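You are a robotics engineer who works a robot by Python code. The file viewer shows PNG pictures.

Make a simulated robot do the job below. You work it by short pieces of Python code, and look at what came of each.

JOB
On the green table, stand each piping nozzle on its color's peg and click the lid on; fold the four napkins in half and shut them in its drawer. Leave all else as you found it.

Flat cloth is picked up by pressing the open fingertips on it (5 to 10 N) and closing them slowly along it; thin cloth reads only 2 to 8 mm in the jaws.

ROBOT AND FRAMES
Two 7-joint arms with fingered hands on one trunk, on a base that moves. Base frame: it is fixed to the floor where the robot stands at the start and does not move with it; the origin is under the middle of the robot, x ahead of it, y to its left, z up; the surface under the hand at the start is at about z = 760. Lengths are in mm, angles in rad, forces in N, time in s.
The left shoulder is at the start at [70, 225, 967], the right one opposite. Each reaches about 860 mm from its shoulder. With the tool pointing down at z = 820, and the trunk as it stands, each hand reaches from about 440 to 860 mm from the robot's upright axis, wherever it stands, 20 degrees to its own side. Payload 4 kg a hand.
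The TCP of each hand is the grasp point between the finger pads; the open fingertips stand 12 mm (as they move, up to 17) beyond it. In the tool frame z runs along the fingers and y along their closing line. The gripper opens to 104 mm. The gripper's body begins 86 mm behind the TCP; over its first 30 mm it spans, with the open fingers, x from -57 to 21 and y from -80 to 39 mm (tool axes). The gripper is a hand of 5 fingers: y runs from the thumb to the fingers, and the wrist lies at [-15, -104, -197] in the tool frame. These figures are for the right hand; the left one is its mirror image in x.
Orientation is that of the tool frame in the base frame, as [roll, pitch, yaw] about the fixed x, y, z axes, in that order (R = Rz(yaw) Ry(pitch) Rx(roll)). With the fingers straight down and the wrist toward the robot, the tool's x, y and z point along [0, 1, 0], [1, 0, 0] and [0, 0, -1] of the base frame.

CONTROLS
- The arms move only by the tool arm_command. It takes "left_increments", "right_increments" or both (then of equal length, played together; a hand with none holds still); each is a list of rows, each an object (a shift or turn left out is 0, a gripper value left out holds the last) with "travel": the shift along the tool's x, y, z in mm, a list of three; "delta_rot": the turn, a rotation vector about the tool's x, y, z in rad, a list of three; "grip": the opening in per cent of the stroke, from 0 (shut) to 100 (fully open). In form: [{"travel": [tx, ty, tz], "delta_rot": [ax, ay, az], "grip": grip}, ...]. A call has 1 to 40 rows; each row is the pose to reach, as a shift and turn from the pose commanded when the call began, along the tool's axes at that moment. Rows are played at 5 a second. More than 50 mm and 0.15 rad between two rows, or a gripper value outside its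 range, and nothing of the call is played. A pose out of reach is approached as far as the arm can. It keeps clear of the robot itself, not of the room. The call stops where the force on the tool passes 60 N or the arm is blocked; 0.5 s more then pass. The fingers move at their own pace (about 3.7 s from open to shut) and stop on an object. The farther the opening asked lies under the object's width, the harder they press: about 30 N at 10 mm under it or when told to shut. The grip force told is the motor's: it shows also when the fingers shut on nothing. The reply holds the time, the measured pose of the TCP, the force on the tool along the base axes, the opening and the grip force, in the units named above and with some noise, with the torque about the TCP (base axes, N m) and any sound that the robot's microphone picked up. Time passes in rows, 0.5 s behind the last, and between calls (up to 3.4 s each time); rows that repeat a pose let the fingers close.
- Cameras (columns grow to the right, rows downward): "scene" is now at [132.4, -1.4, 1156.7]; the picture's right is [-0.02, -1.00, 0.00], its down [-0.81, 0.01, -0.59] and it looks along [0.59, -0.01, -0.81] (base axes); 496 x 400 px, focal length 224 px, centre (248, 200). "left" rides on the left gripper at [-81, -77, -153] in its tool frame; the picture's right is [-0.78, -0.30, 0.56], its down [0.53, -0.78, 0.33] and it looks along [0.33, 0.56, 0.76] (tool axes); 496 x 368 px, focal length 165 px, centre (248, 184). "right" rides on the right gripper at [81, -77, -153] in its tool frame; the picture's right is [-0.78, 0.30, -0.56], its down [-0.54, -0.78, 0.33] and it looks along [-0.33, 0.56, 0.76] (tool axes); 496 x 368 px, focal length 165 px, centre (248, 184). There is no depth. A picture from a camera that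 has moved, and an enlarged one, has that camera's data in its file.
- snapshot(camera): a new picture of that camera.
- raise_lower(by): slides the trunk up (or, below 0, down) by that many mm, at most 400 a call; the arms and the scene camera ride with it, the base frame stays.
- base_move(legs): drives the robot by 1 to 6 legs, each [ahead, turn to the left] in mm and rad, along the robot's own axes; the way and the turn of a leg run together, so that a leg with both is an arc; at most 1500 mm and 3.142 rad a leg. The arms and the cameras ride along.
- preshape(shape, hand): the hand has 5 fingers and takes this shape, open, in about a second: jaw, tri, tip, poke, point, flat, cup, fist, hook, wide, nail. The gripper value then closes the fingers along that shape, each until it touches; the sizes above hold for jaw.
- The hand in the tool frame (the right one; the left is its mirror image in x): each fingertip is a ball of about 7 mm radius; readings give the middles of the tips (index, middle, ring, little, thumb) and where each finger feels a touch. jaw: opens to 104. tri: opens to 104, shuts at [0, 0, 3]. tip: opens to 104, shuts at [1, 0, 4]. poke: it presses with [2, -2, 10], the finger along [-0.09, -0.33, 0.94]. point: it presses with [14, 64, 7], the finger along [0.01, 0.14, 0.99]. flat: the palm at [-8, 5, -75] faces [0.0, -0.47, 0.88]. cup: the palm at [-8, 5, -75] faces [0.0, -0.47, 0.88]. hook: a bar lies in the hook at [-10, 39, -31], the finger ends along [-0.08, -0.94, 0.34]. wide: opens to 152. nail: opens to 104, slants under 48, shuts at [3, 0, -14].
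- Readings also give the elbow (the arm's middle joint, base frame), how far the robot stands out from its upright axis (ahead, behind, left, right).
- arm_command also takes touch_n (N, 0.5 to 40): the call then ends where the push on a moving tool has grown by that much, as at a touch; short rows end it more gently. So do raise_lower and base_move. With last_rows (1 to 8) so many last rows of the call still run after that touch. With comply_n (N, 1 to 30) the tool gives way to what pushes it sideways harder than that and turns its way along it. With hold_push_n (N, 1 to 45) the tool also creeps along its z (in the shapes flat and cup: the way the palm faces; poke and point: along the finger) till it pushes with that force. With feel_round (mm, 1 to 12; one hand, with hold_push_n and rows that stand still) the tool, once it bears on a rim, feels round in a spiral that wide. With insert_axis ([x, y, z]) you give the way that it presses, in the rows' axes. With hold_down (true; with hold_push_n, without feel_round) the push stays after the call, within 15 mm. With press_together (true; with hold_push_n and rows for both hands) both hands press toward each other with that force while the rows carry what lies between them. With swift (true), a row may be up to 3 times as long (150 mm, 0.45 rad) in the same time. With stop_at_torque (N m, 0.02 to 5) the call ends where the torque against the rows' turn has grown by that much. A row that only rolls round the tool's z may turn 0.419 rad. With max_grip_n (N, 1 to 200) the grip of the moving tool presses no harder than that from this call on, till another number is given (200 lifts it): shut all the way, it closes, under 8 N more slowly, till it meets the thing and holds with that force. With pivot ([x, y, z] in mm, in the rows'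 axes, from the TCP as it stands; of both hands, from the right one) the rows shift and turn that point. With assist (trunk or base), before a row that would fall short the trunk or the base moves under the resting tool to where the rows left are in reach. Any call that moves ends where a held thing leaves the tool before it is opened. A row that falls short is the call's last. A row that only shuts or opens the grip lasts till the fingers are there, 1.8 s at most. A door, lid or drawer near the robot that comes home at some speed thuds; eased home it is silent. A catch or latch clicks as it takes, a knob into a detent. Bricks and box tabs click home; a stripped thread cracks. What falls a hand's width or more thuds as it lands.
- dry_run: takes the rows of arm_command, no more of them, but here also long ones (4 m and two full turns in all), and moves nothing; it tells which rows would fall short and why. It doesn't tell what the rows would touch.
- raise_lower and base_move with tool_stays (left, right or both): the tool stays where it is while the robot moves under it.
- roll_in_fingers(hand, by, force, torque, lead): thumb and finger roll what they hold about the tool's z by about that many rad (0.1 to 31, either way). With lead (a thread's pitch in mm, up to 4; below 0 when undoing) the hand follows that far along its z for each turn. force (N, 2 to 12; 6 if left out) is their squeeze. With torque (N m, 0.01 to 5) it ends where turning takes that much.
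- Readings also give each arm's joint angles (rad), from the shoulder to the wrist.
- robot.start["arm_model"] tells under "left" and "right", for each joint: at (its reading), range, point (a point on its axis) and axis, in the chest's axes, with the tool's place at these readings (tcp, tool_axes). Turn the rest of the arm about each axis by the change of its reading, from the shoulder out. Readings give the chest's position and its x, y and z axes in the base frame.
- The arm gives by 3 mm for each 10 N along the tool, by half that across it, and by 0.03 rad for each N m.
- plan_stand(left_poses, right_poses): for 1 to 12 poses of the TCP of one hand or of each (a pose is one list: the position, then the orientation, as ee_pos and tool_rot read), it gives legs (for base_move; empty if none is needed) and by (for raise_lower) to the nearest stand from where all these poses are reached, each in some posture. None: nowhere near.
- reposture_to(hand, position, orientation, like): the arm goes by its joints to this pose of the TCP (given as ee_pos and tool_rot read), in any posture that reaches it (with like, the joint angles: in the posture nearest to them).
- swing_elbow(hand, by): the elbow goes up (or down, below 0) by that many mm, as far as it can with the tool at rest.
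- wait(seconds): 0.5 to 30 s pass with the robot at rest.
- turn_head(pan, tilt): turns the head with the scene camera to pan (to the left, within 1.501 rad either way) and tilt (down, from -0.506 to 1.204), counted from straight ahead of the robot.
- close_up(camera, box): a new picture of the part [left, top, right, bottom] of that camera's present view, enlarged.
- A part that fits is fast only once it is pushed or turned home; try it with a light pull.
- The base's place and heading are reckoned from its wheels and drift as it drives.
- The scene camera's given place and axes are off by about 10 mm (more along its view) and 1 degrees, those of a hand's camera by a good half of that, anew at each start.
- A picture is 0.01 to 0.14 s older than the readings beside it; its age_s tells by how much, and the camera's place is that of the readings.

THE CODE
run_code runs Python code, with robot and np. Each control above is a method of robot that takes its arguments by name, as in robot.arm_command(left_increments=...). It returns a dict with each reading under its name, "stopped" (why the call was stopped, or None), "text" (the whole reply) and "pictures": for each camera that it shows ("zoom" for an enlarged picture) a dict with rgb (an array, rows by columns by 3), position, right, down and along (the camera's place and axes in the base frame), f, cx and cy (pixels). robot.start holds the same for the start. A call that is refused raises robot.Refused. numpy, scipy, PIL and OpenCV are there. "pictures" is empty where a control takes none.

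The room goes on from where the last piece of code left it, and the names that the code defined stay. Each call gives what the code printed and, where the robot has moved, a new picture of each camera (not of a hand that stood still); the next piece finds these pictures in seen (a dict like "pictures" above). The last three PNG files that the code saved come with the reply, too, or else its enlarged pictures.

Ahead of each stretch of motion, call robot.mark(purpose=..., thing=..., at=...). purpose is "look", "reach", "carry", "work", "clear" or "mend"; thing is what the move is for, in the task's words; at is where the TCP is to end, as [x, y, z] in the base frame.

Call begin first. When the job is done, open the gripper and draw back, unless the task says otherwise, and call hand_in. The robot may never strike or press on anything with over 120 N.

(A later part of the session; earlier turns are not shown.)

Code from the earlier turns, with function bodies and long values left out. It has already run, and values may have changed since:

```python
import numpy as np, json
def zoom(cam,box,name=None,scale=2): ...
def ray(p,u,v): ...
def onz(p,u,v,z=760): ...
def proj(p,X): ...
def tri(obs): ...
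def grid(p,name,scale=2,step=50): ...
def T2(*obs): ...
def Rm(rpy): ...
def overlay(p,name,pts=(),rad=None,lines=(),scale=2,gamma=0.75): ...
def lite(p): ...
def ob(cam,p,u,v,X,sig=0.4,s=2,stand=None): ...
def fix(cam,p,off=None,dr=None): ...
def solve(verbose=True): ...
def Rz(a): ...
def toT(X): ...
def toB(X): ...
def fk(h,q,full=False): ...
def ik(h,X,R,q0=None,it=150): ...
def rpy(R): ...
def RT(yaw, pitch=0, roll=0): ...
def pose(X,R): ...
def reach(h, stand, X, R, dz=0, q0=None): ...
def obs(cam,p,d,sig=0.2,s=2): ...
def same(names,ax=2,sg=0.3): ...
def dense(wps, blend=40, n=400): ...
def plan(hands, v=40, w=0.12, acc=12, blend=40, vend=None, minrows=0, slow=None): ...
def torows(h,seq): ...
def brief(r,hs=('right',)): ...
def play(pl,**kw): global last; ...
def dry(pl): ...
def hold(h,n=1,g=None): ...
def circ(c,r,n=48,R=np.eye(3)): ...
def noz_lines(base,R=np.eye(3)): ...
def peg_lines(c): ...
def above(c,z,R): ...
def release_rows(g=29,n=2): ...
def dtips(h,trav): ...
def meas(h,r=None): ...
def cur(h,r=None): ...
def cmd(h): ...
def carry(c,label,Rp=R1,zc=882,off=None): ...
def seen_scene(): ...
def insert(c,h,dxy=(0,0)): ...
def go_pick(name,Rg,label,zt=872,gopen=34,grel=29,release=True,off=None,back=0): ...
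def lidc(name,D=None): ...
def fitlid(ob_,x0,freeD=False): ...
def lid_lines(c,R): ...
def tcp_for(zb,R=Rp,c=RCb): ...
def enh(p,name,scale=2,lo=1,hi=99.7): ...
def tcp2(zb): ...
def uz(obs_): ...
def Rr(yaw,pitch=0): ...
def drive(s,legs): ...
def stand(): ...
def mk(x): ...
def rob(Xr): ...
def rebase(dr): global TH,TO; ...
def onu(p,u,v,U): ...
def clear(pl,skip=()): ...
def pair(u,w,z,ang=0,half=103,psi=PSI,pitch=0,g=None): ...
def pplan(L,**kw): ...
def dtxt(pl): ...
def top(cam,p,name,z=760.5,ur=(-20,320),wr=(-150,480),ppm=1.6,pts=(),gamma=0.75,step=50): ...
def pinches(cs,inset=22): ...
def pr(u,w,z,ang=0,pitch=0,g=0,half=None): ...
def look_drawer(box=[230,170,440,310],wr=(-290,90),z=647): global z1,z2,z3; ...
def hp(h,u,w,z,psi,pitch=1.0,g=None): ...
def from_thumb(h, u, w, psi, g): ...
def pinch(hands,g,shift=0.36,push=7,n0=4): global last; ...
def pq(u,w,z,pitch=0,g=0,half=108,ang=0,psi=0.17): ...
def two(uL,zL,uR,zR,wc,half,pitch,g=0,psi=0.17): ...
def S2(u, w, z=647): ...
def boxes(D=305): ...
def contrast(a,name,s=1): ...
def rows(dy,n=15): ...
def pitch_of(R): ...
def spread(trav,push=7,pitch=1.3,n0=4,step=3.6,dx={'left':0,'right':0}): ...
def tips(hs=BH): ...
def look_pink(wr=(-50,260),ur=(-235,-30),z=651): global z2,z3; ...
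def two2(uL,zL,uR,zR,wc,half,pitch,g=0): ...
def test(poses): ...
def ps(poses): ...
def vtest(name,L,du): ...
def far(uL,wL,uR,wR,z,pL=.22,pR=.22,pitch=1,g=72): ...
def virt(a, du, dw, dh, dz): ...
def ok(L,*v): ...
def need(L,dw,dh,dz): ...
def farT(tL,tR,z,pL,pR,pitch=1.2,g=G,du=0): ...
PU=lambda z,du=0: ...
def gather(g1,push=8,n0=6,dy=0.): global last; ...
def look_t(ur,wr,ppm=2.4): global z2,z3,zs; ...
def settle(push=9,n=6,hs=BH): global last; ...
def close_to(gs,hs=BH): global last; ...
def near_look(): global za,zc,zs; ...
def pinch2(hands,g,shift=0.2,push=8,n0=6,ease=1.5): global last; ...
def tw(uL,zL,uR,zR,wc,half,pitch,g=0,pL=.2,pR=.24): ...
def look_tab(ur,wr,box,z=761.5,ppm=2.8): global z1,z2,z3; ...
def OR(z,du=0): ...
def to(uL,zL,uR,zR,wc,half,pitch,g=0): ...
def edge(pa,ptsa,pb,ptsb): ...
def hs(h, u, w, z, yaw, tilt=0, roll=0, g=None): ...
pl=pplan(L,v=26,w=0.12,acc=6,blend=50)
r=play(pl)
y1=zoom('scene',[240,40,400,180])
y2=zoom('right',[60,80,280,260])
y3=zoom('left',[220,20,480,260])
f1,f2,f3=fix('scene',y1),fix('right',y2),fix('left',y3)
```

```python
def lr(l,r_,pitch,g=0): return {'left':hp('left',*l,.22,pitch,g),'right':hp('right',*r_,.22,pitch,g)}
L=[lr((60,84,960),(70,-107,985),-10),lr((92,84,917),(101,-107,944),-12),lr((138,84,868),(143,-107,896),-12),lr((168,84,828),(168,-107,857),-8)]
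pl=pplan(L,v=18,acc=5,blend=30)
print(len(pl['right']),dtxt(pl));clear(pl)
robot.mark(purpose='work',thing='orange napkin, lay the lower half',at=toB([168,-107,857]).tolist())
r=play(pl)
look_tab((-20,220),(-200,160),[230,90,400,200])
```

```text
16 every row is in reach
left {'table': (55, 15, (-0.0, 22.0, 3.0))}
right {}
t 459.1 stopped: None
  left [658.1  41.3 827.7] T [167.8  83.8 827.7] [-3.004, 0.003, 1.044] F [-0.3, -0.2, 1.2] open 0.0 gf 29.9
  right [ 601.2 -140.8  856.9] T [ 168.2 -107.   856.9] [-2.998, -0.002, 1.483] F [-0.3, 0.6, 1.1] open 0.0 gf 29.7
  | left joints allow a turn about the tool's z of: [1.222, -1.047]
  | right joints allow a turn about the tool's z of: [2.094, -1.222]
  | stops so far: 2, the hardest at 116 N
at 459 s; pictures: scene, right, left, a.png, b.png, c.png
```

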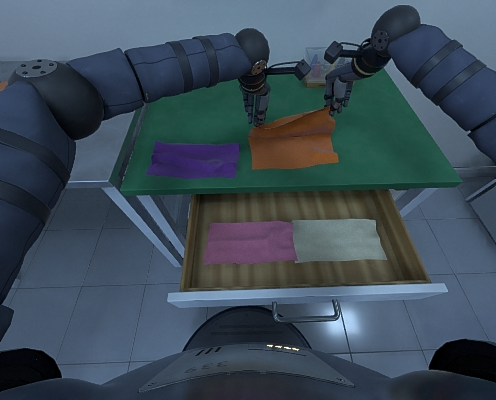

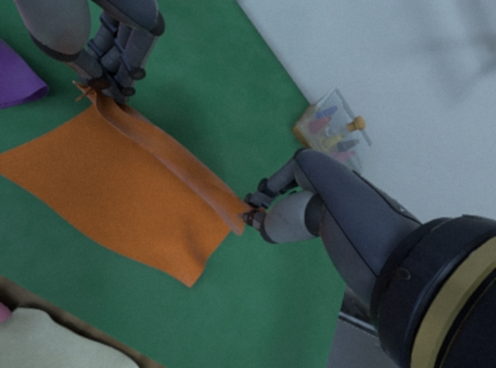

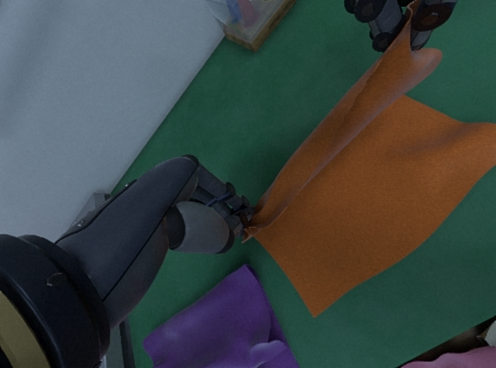

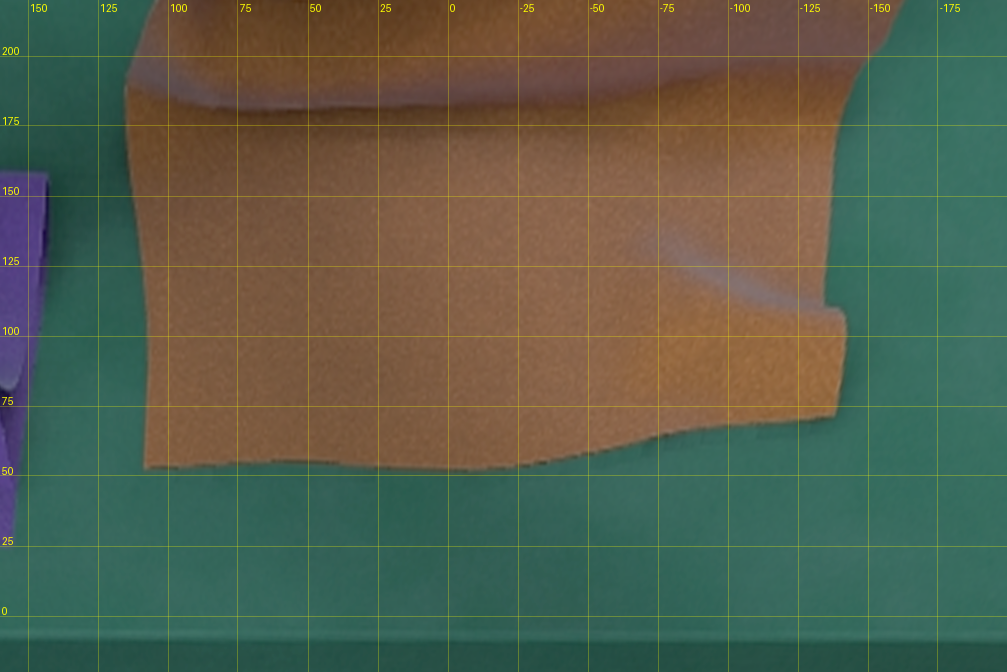

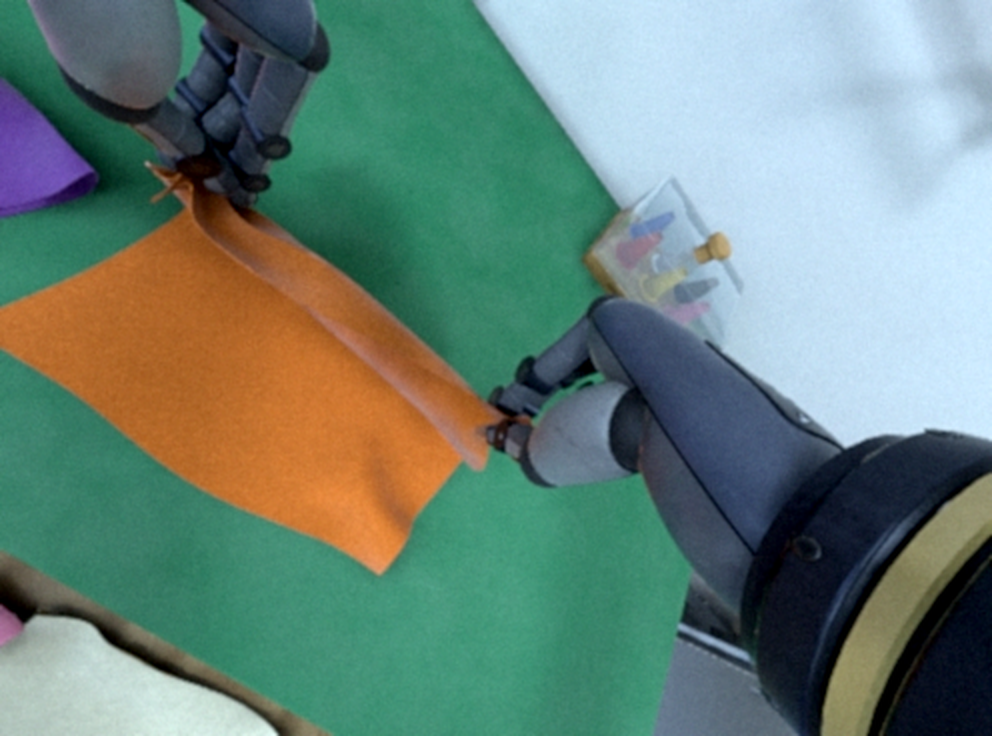

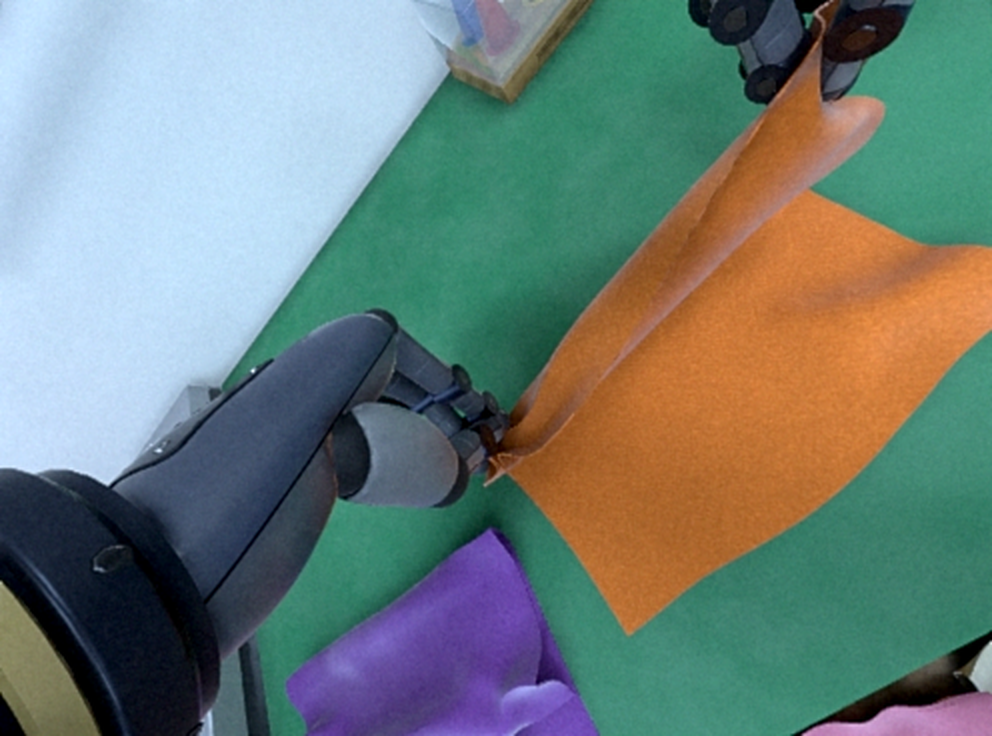

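```python
L=[lr((172,84,823),(182,-107,852),-2),lr((150,84,819),(150,-107,847),6),lr((126,84,803),(116,-107,822),12),lr((112,84,784),(96,-107,786),14)]
pl=pplan(L,v=15,acc=5,blend=20)
print(len(pl['right']),dtxt(pl));clear(pl)
robot.mark(purpose='work',thing='orange napkin, fold in half',at=toB([96,-107,786]).tolist())
r=play(pl)
look_tab((-20,220),(-200,160),[230,90,400,200])
```

```text
11 every row is in reach
left {'table': (10, 10, (-0.0, -22.0, 2.0))}
right {'table': (12, 10, (0.0, -22.0, 2.0))}
t 461.7 stopped: None
  left [604.9  58.4 784.5] T [111.9  84.1 784.5] [2.895, -0.002, 1.044] F [0.2, -1.3, 0.2] open 0.0 gf 30.2
  right [ 532.6 -118.4  786.2] T [  96.  -106.2  786.2] [2.897, 0.003, 1.488] F [1.5, -1.0, 2.4] open 0.0 gf 29.8
  | left joints allow a turn about the tool's z of: [0.873, -2.094]
  | right joints allow a turn about the tool's z of: [2.269, -3.491]
  | stops so far: 2, the hardest at 116 N
at 462 s; pictures: scene, right, left, a.png, b.png, c.png
```

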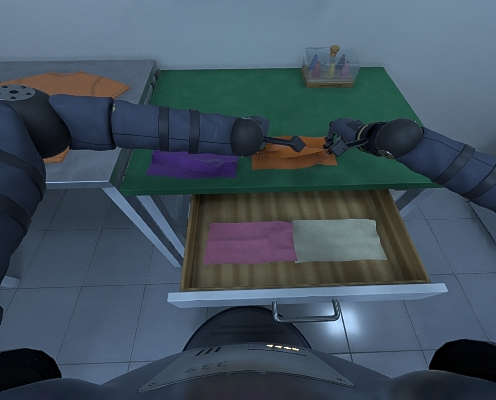

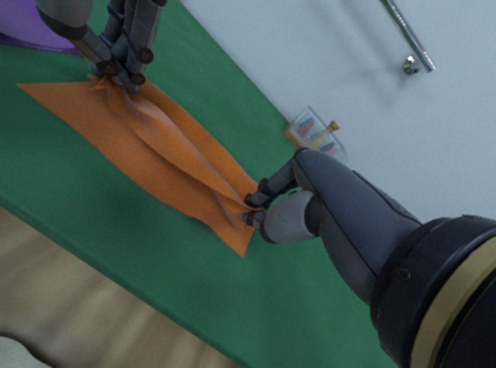

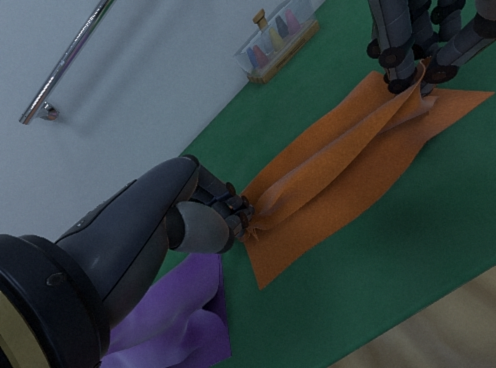

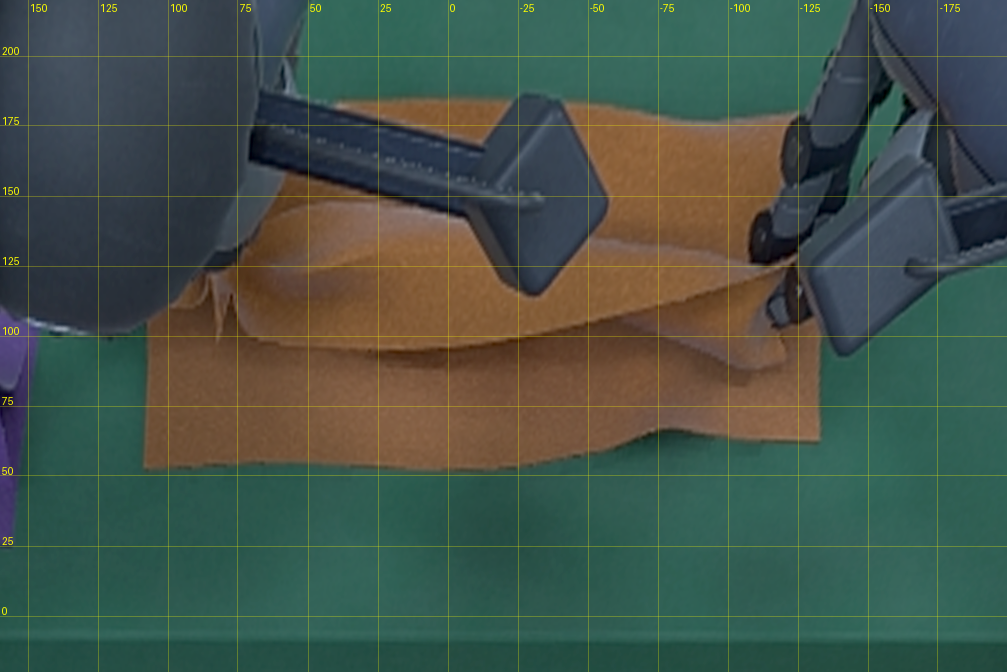

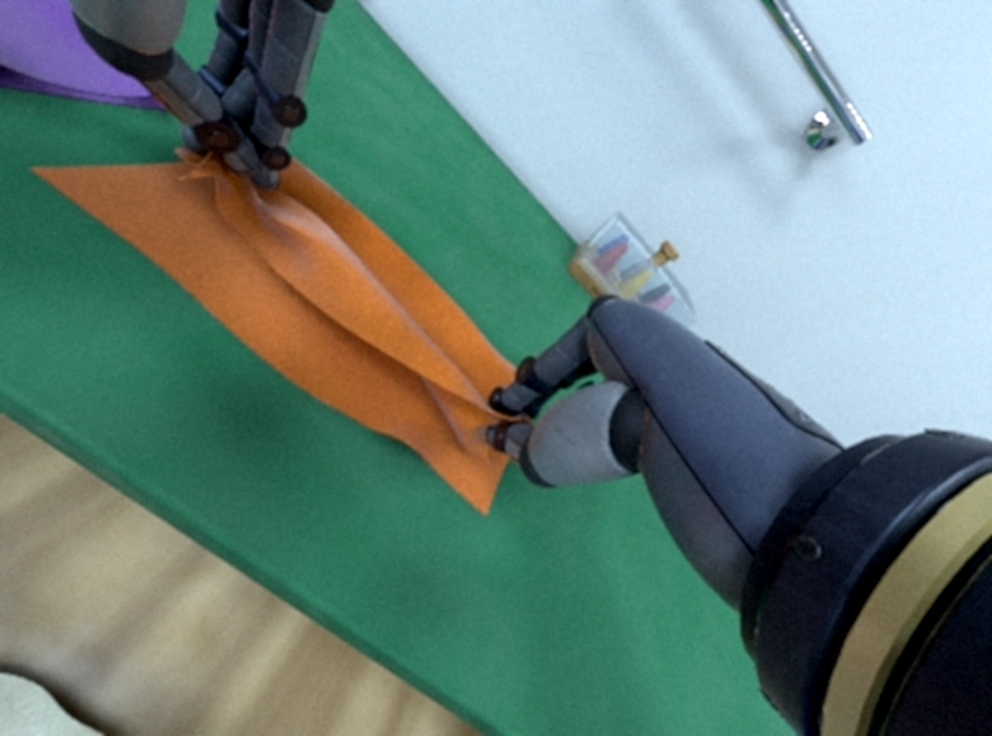

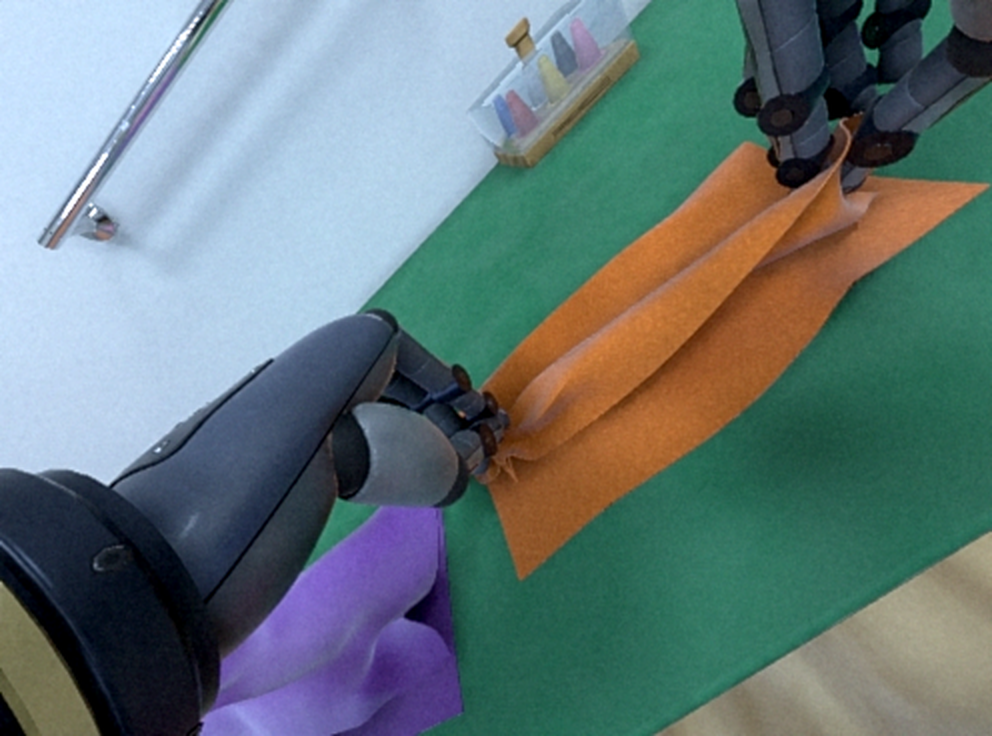

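```python
z2=zoom('right',[0,40,300,280]);z3=zoom('left',[216,40,496,300])
_=top('right',z2,'a.png',z=762,ur=(20,220),wr=(-170,140),ppm=3.2,step=25)
_=top('left',z3,'b.png',z=762,ur=(20,220),wr=(-170,140),ppm=3.2,step=25)
y3=zoom('left',[350,40,496,150]);enh(y3,'c.png')
for p,c in ((z2,'right'),(z3,'left')): print(c,np.round(toT(fix(c,p)['position'])))
```

```text
right [-32. -52. 913.]
left [-10.  25. 910.]
at 462 s; pictures: a.png, b.png, c.png
```

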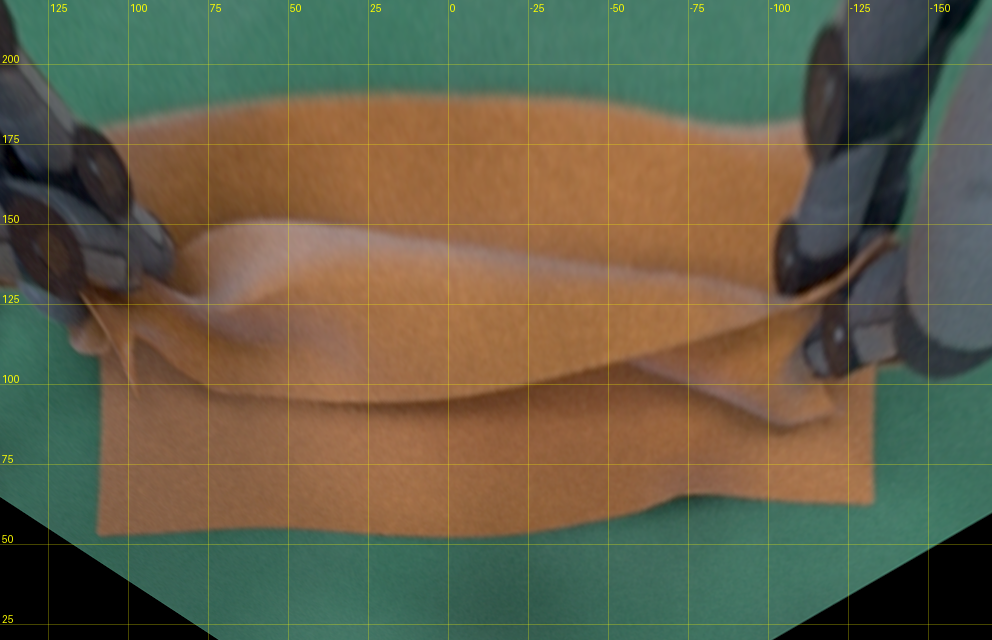

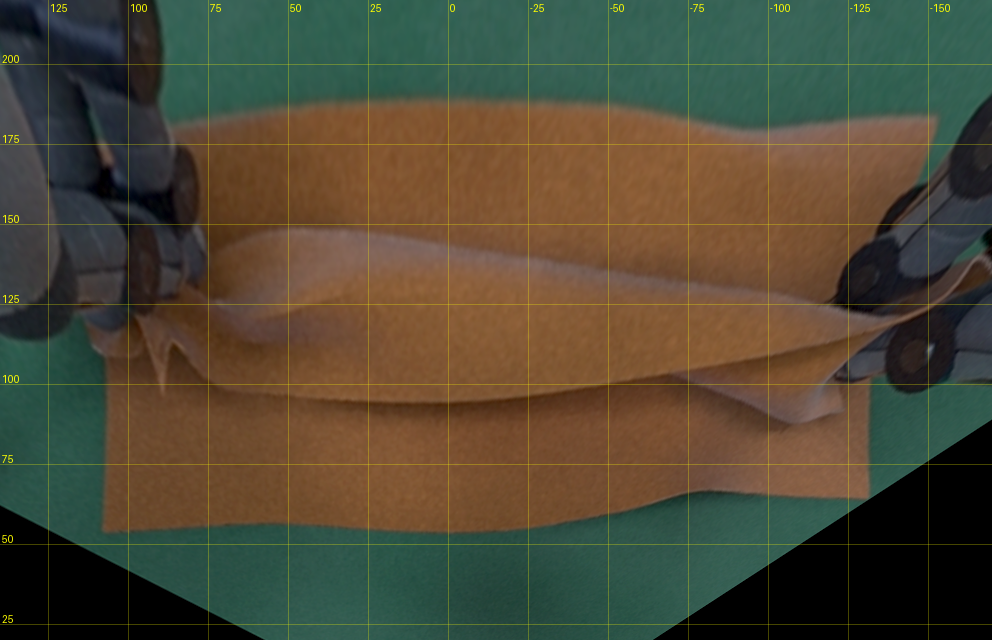

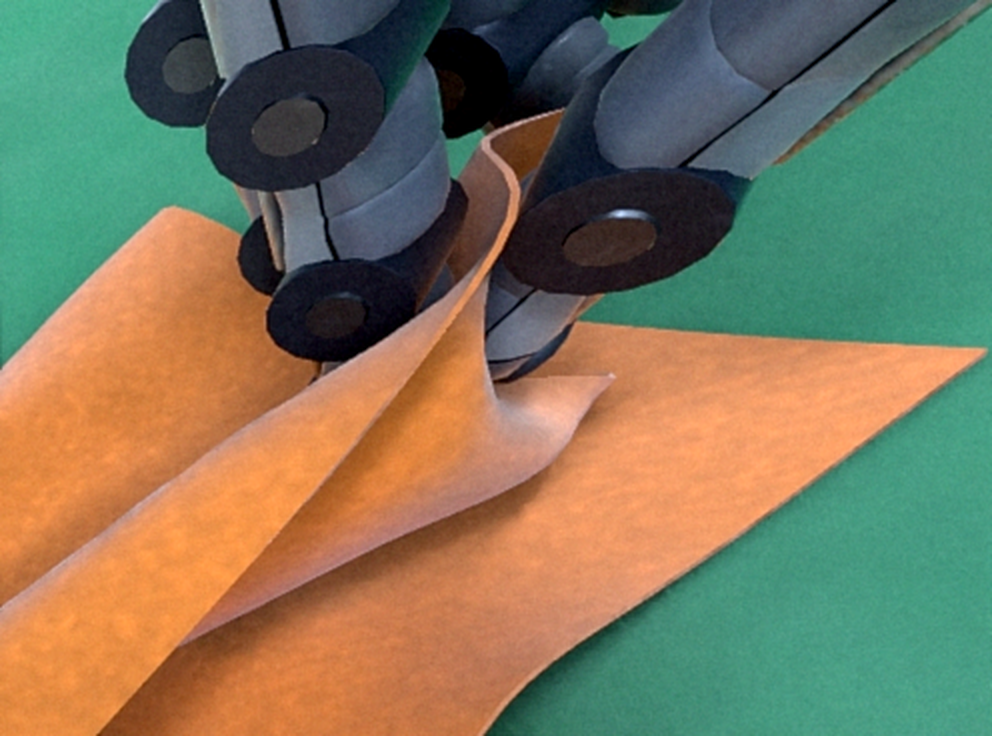

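```python
robot.mark(purpose='mend',thing='orange napkin, even the fold',at=toB([123,-107,786]).tolist())
L1=[lr((130,84,806),(128,-107,820),12),lr((158,84,821),(168,-107,838),8),lr((175,84,821),(192,-107,836),6)]
L2=[lr((152,84,818),(162,-107,828),10),lr((129,84,802),(137,-107,809),13),lr((116,84,784),(123,-107,786),14)]
pl=pplan(L1,v=17,acc=6,blend=15);r=play(pl)
pl=pplan(L2,v=15,acc=5,blend=15);r=play(pl)
z2=zoom('right',[0,40,300,280]);z3=zoom('left',[216,40,496,300])
_=top('right',z2,'a.png',z=762,ur=(20,220),wr=(-170,140),ppm=3.2,step=25)
_=top('left',z3,'b.png',z=762,ur=(20,220),wr=(-170,140),ppm=3.2,step=25)
enh(z3,'c.png')
for p,c in ((z2,'right'),(z3,'left')): print(c,np.round(toT(fix(c,p)['position'])))
```

```text
t 464.2 stopped: None
  left [665.9  39.9 820.8] T [175.6  84.8 820.8] [3.039, 0.0, 1.044] F [-1.4, -1.1, -0.2] open 0.0 gf 30.1
  right [ 624.5 -148.1  836.4] T [ 192.6 -107.   836.4] [3.035, 0.0, 1.487] F [-0.9, 1.6, 0.8] open 0.0 gf 29.8
  | left joints allow a turn about the tool's z of: [1.571, -1.396]
  | right joints allow a turn about the tool's z of: [2.269, -1.571]
  | stops so far: 2, the hardest at 116 N
t 466.2 stopped: None
  left [608.7  56.7 784.1] T [116.   83.6 784.1] [2.902, 0.0, 1.044] F [1.2, 0.0, 0.9] open 0.0 gf 30.0
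  right [ 558.6 -127.3  785.9] T [ 123.5 -106.9  785.9] [2.895, 0.003, 1.486] F [2.1, -0.8, 2.1] open 0.0 gf 30.3
  | left joints allow a turn about the tool's z of: [0.873, -2.094]
  | right joints allow a turn about the tool's z of: [2.443, -3.316]
  | stops so far: 2, the hardest at 116 N
right [ -4. -53. 913.]
left [ -5.  25. 911.]
at 466 s; pictures: scene, right, left, a.png, b.png, c.png
```

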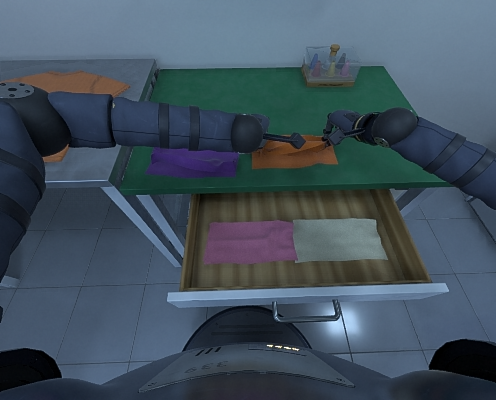

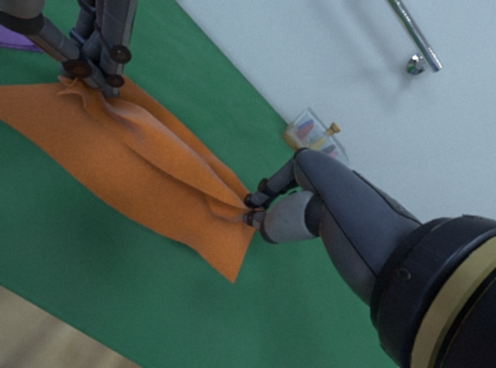

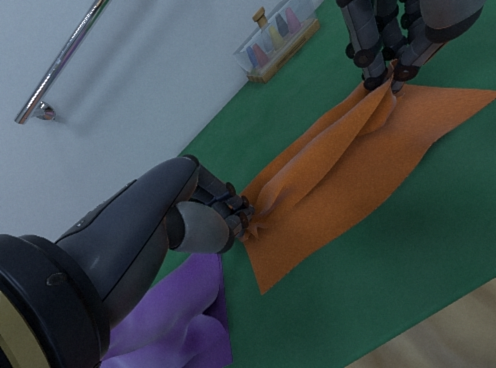

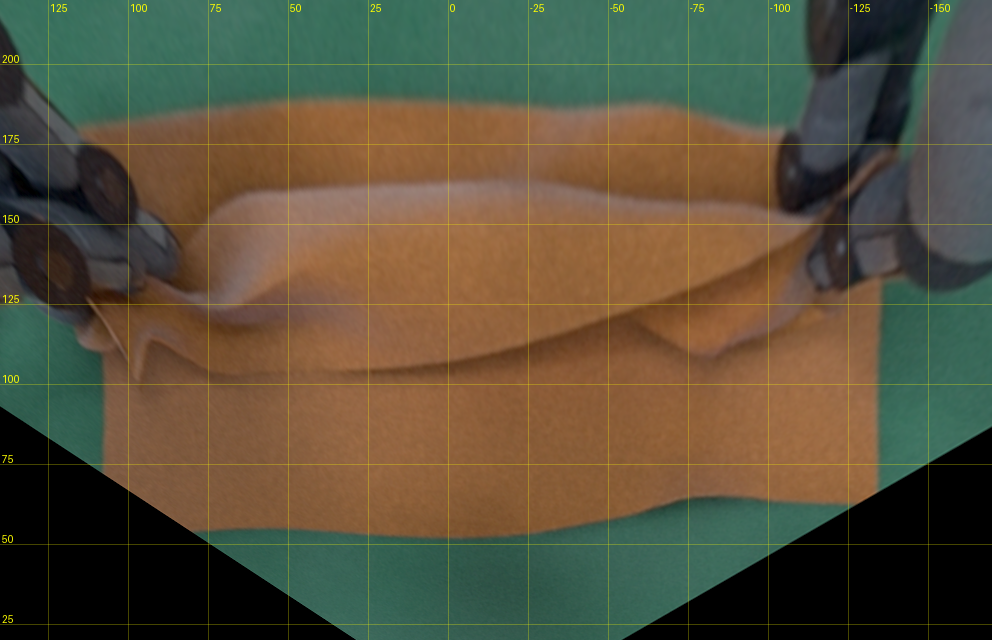

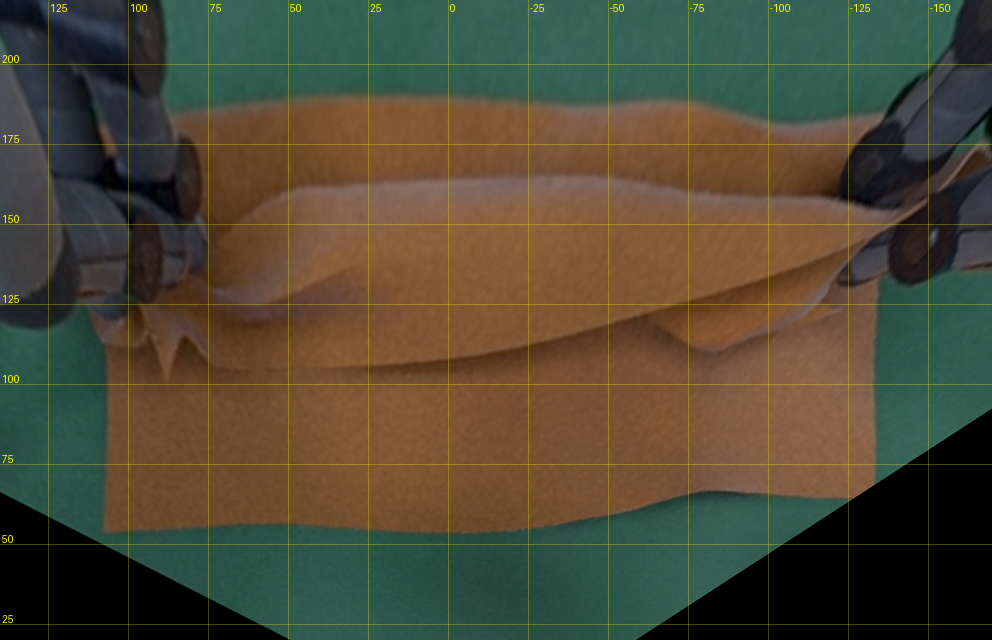

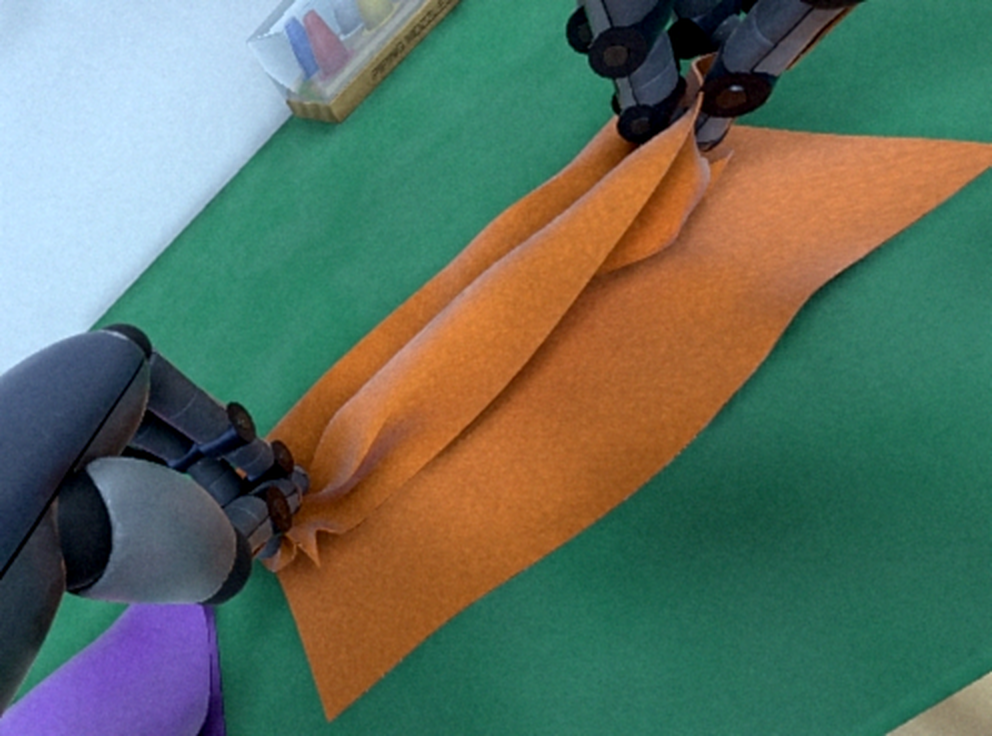

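```python
robot.mark(purpose='mend',thing='orange napkin, even the fold',at=toB([226,-106,832]).tolist())
L1=[lr((134,84,810),(142,-106,826),12),lr((162,84,824),(190,-106,846),8),lr((186,84,820),(226,-106,832),4)]
pl=pplan(L1,v=17,acc=6,blend=15);print(dtxt(pl));r=play(pl)
z2=zoom('right',[0,40,300,280]);z3=zoom('left',[216,40,496,300]);z1=zoom('scene',[230,90,400,200])
_=top('scene',z1,'a.png',z=762,ur=(20,250),wr=(-170,140),ppm=3.2,step=25)
enh(z2,'b.png');enh(z3,'c.png')
```

```text
every row is in reach
t 468.6 stopped: None
  left [675.5  35.8 819.6] T [186.   83.8 819.6] [3.072, -0.002, 1.046] F [-0.9, 0.0, -1.1] open 0.0 gf 30.2
  right [ 657.  -157.3  832.4] T [ 226.4 -106.   832.4] [3.075, -0.005, 1.489] F [0.1, 0.6, 0.4] open 0.0 gf 29.7
  | left joints allow a turn about the tool's z of: [1.396, -1.222]
  | right joints allow a turn about the tool's z of: [1.92, -1.047]
  | stops so far: 2, the hardest at 116 N
at 469 s; pictures: scene, right, left, a.png, b.png, c.png
```

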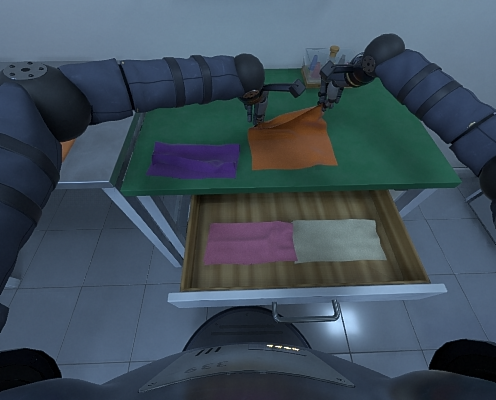

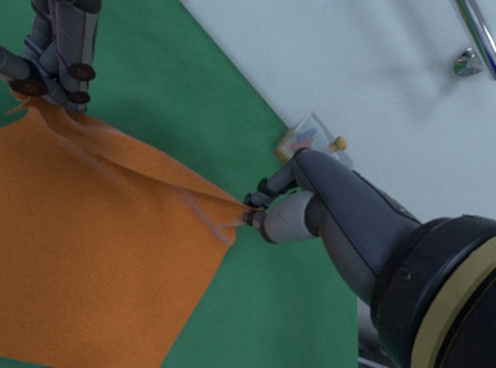

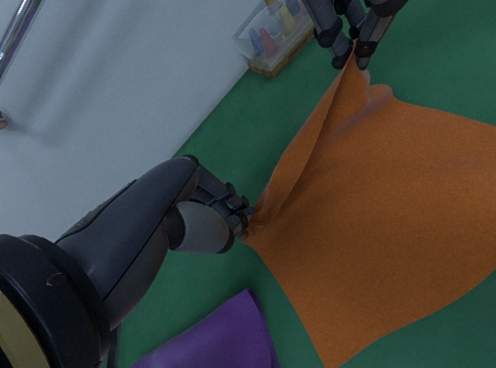

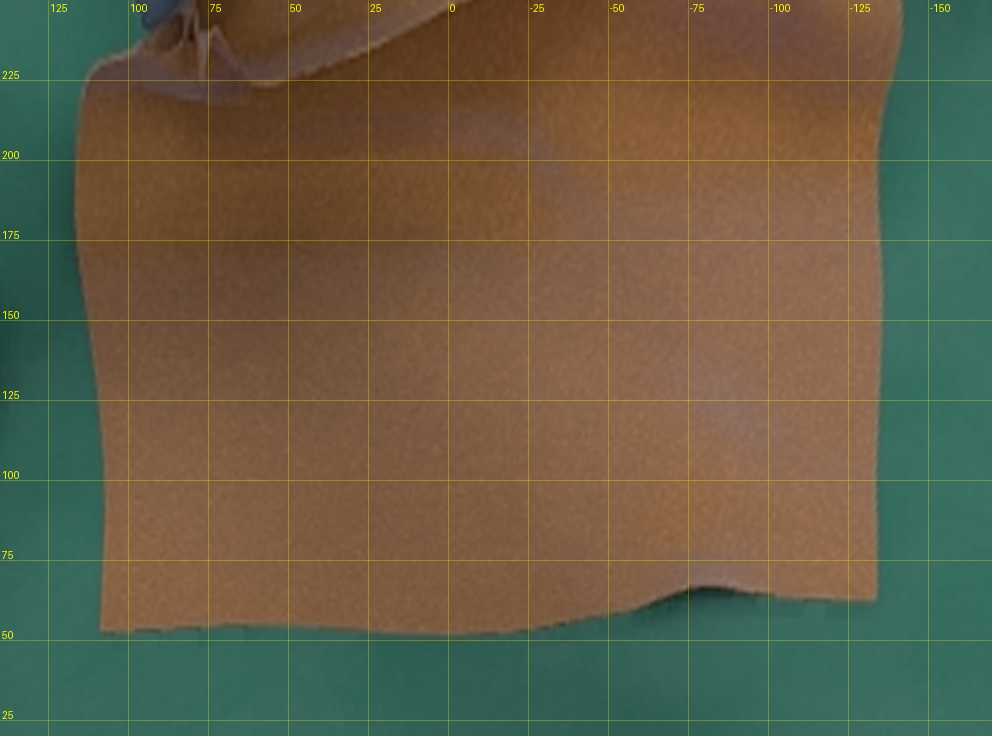

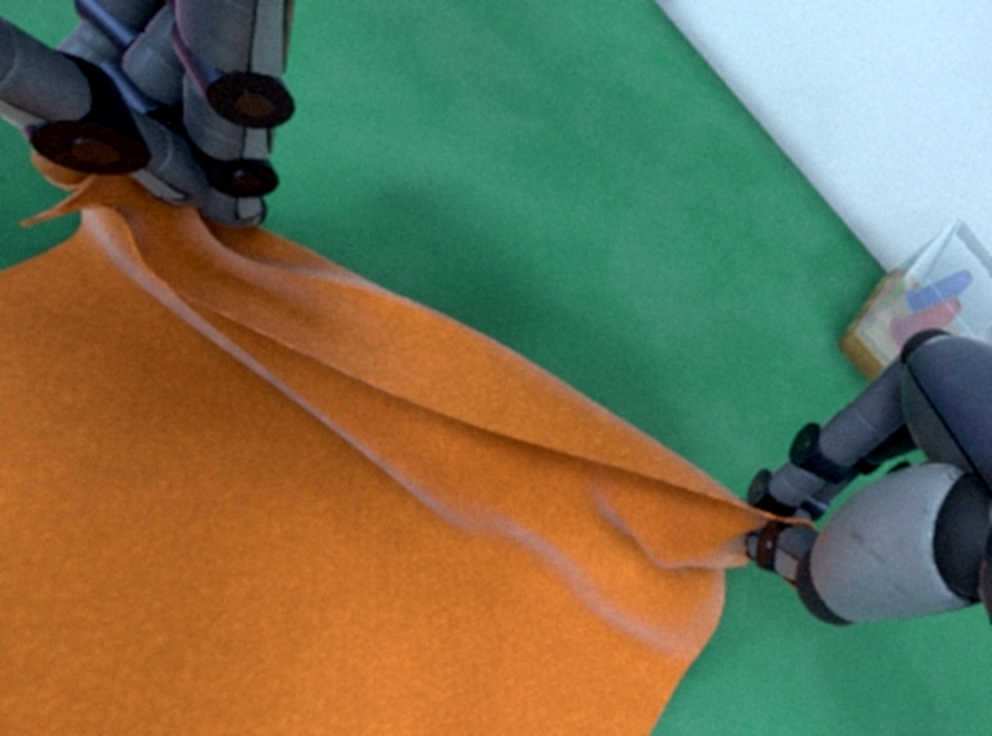

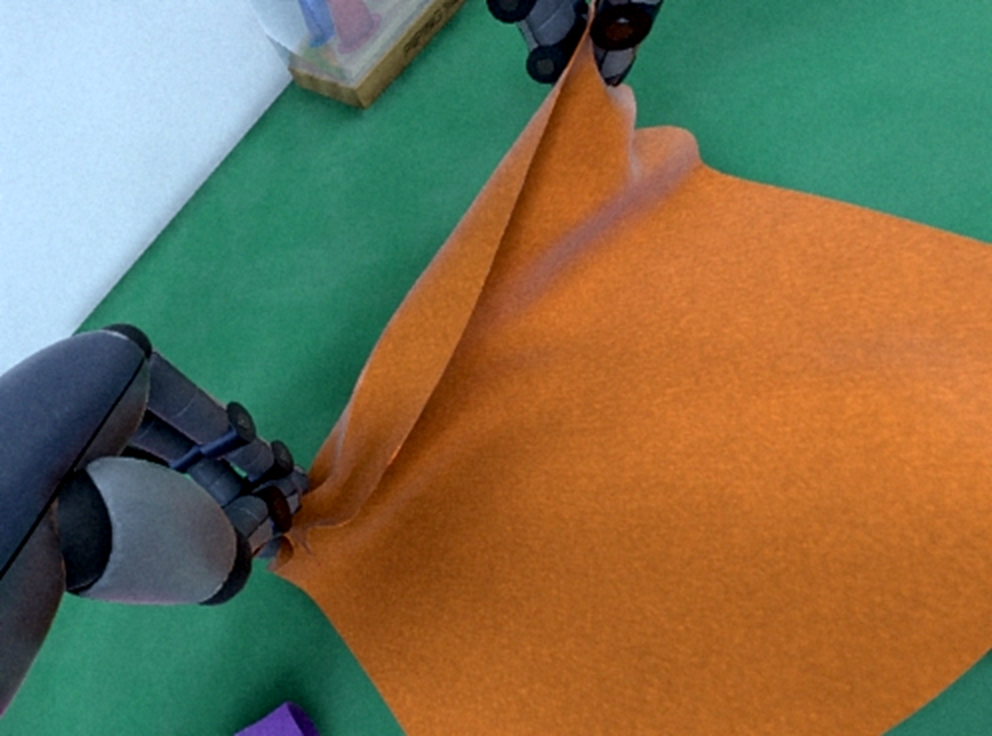

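```python
robot.mark(purpose='work',thing='orange napkin, fold in half',at=toB([110,-107,786]).tolist())
L2=[lr((172,84,821),(198,-107,842),6),lr((150,84,818),(158,-107,840),9),lr((128,84,803),(128,-107,818),13),lr((114,84,784),(110,-107,786),14)]
pl=pplan(L2,v=15,acc=5,blend=18);r=play(pl)
z2=zoom('right',[0,40,300,280]);z3=zoom('left',[216,40,496,300])
_=top('right',z2,'a.png',z=762,ur=(20,220),wr=(-170,140),ppm=3.2,step=25)
_=top('left',z3,'b.png',z=762,ur=(20,220),wr=(-170,140),ppm=3.2,step=25)
enh(z3,'c.png')
```

```text
t 472.0 stopped: None
  left [607.   58.  783.9] T [114.   84.4 783.9] [2.901, 0.0, 1.047] F [-0.6, -0.3, -0.2] open 0.0 gf 29.9
  right [ 546.  -123.3  786.4] T [ 110.3 -106.9  786.4] [2.897, 0.002, 1.483] F [1.6, 0.1, 0.8] open 0.0 gf 30.0
  | left joints allow a turn about the tool's z of: [0.873, -2.094]
  | right joints allow a turn about the tool's z of: [2.443, -3.316]
  | stops so far: 2, the hardest at 116 N
at 472 s; pictures: scene, right, left, a.png, b.png, c.png
```

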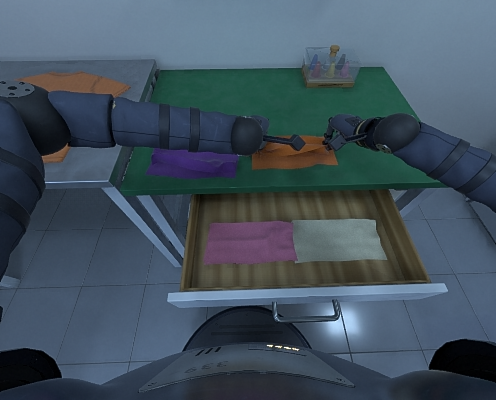

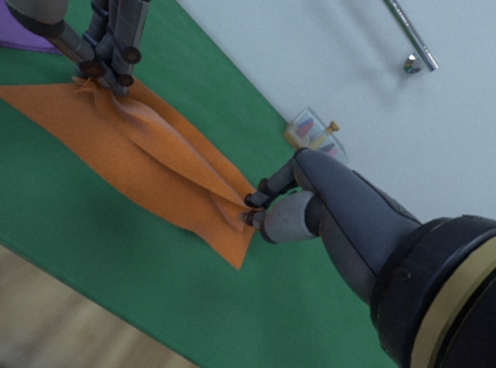

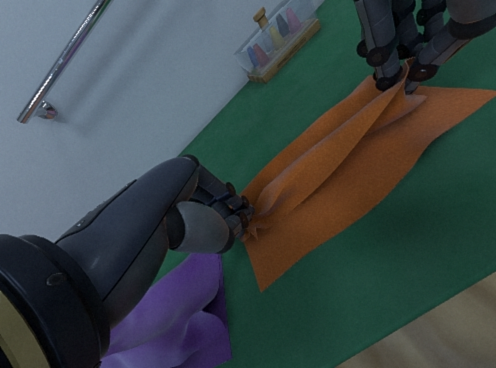

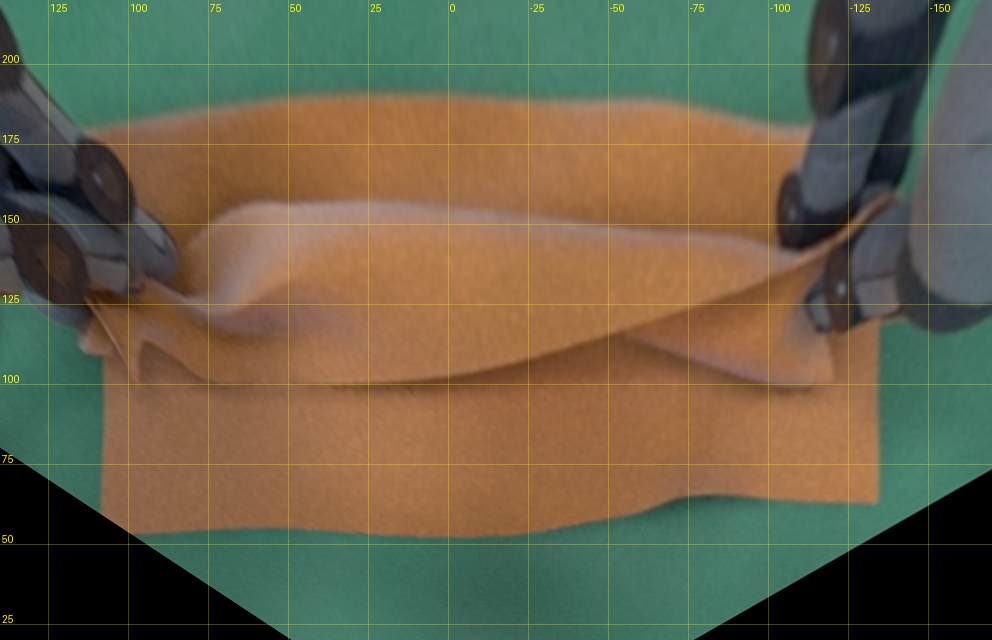

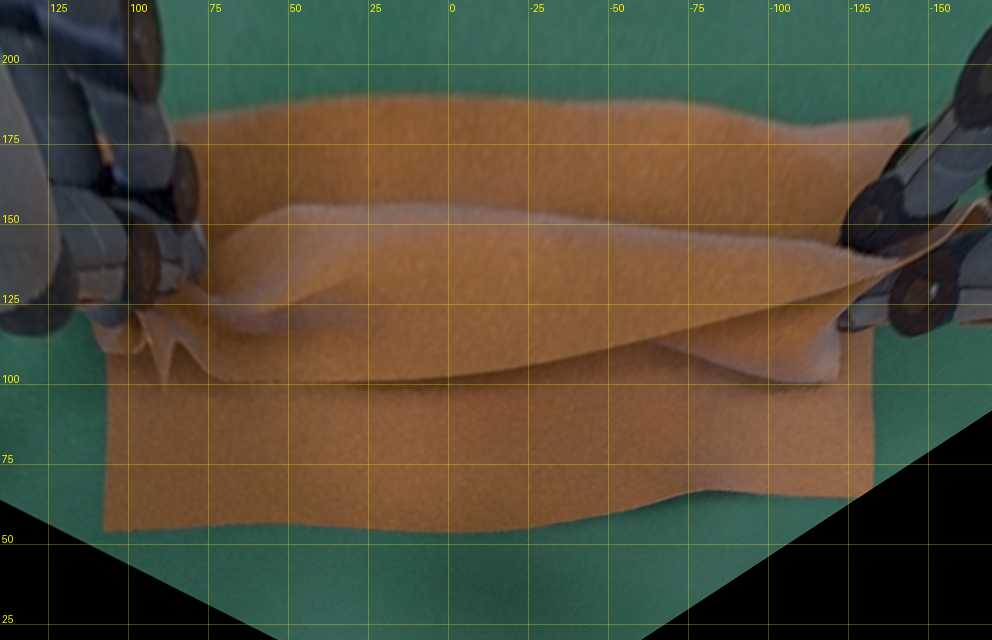

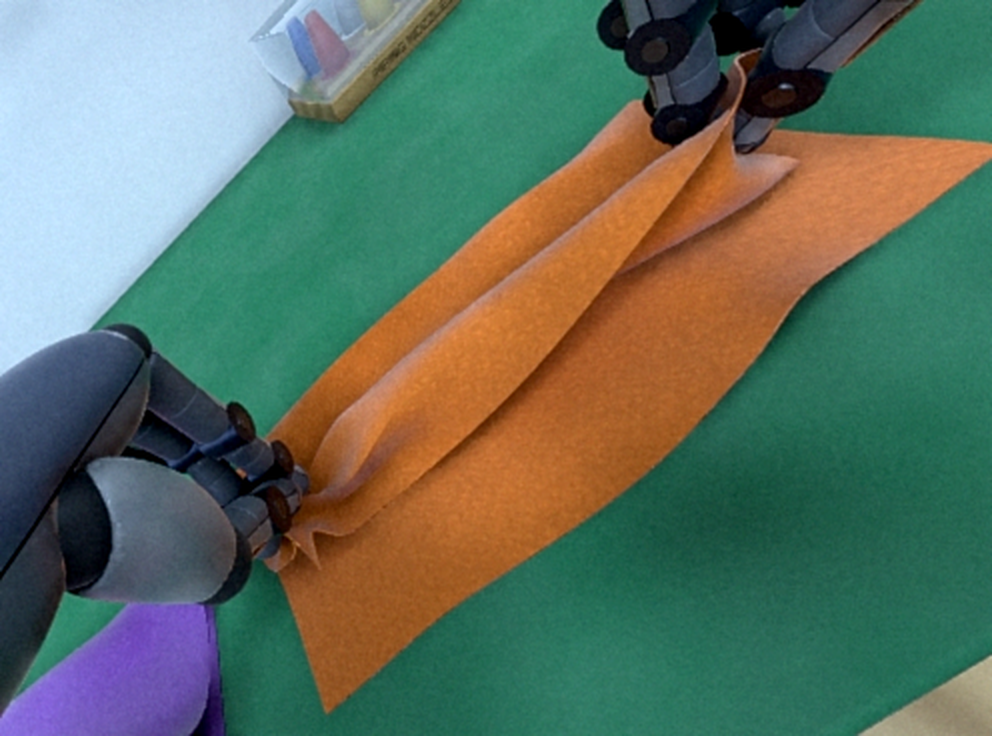

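```python
robot.mark(purpose='clear',thing='orange napkin',at=toB([86,-107,787]).tolist())
pl=pplan([lr((92,84,784),(86,-107,786),10,30)],v=4,acc=3,minrows=7);r=play(pl)
robot.mark(purpose='reach',thing='orange napkin, its fold',at=toB([160,-99,822]).tolist())
pl=pplan([lr((80,84,806),(74,-107,808),8,30),lr((105,80,836),(102,-104,836),4,26),lr((158,75,824),(160,-99,824),1,23)],v=20,acc=7,blend=22);r=play(pl)
z2=zoom('right',[0,40,330,368]);z3=zoom('left',[166,40,496,368]);z1=zoom('scene',[230,90,400,200])
_=top('scene',z1,'a.png',z=762,ur=(20,220),wr=(-170,140),ppm=3.2,step=25)
_=top('right',z2,'b.png',z=762,ur=(20,220),wr=(-170,140),ppm=3.2,step=25)
_=top('left',z3,'c.png',z=762,ur=(20,220),wr=(-170,140),ppm=3.2,step=25)
for p,c in ((z2,'right'),(z3,'left')): print(c,np.round(toT(fix(c,p)['position'])))
```

```text
t 473.7 stopped: None
  left [586.2  64.  783.8] T [ 92.4  83.8 783.8] [2.964, 0.003, 1.047] F [0.3, -0.7, 0.5] open 31.8 gf 0.1
  right [ 523.  -115.9  786.1] T [  86.1 -106.7  786.1] [2.964, -0.002, 1.482] F [2.1, -0.6, -0.1] open 32.1 gf 0.1
  | left joints allow a turn about the tool's z of: [0.873, -2.094]
  | right joints allow a turn about the tool's z of: [2.269, -3.491]
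  | stops so far: 2, the hardest at 116 N
t 476.1 stopped: None
  left [646.1  35.8 824.2] T [158.   74.9 824.2] [3.124, 0.0, 1.045] F [-0.4, -0.7, -0.1] open 21.3 gf 0.0
  right [ 596.  -131.2  824.3] T [160.3 -99.4 824.3] [3.124, 0.005, 1.487] F [-0.1, 0.9, 1.0] open 23.4 gf 0.1
  | left joints allow a turn about the tool's z of: [1.571, -1.222]
  | right joints allow a turn about the tool's z of: [2.443, -1.745]
  | stops so far: 2, the hardest at 116 N
right [ 64. -38. 973.]
left [ 67.   9. 971.]
at 476 s; pictures: scene, right, left, a.png, b.png, c.png
```

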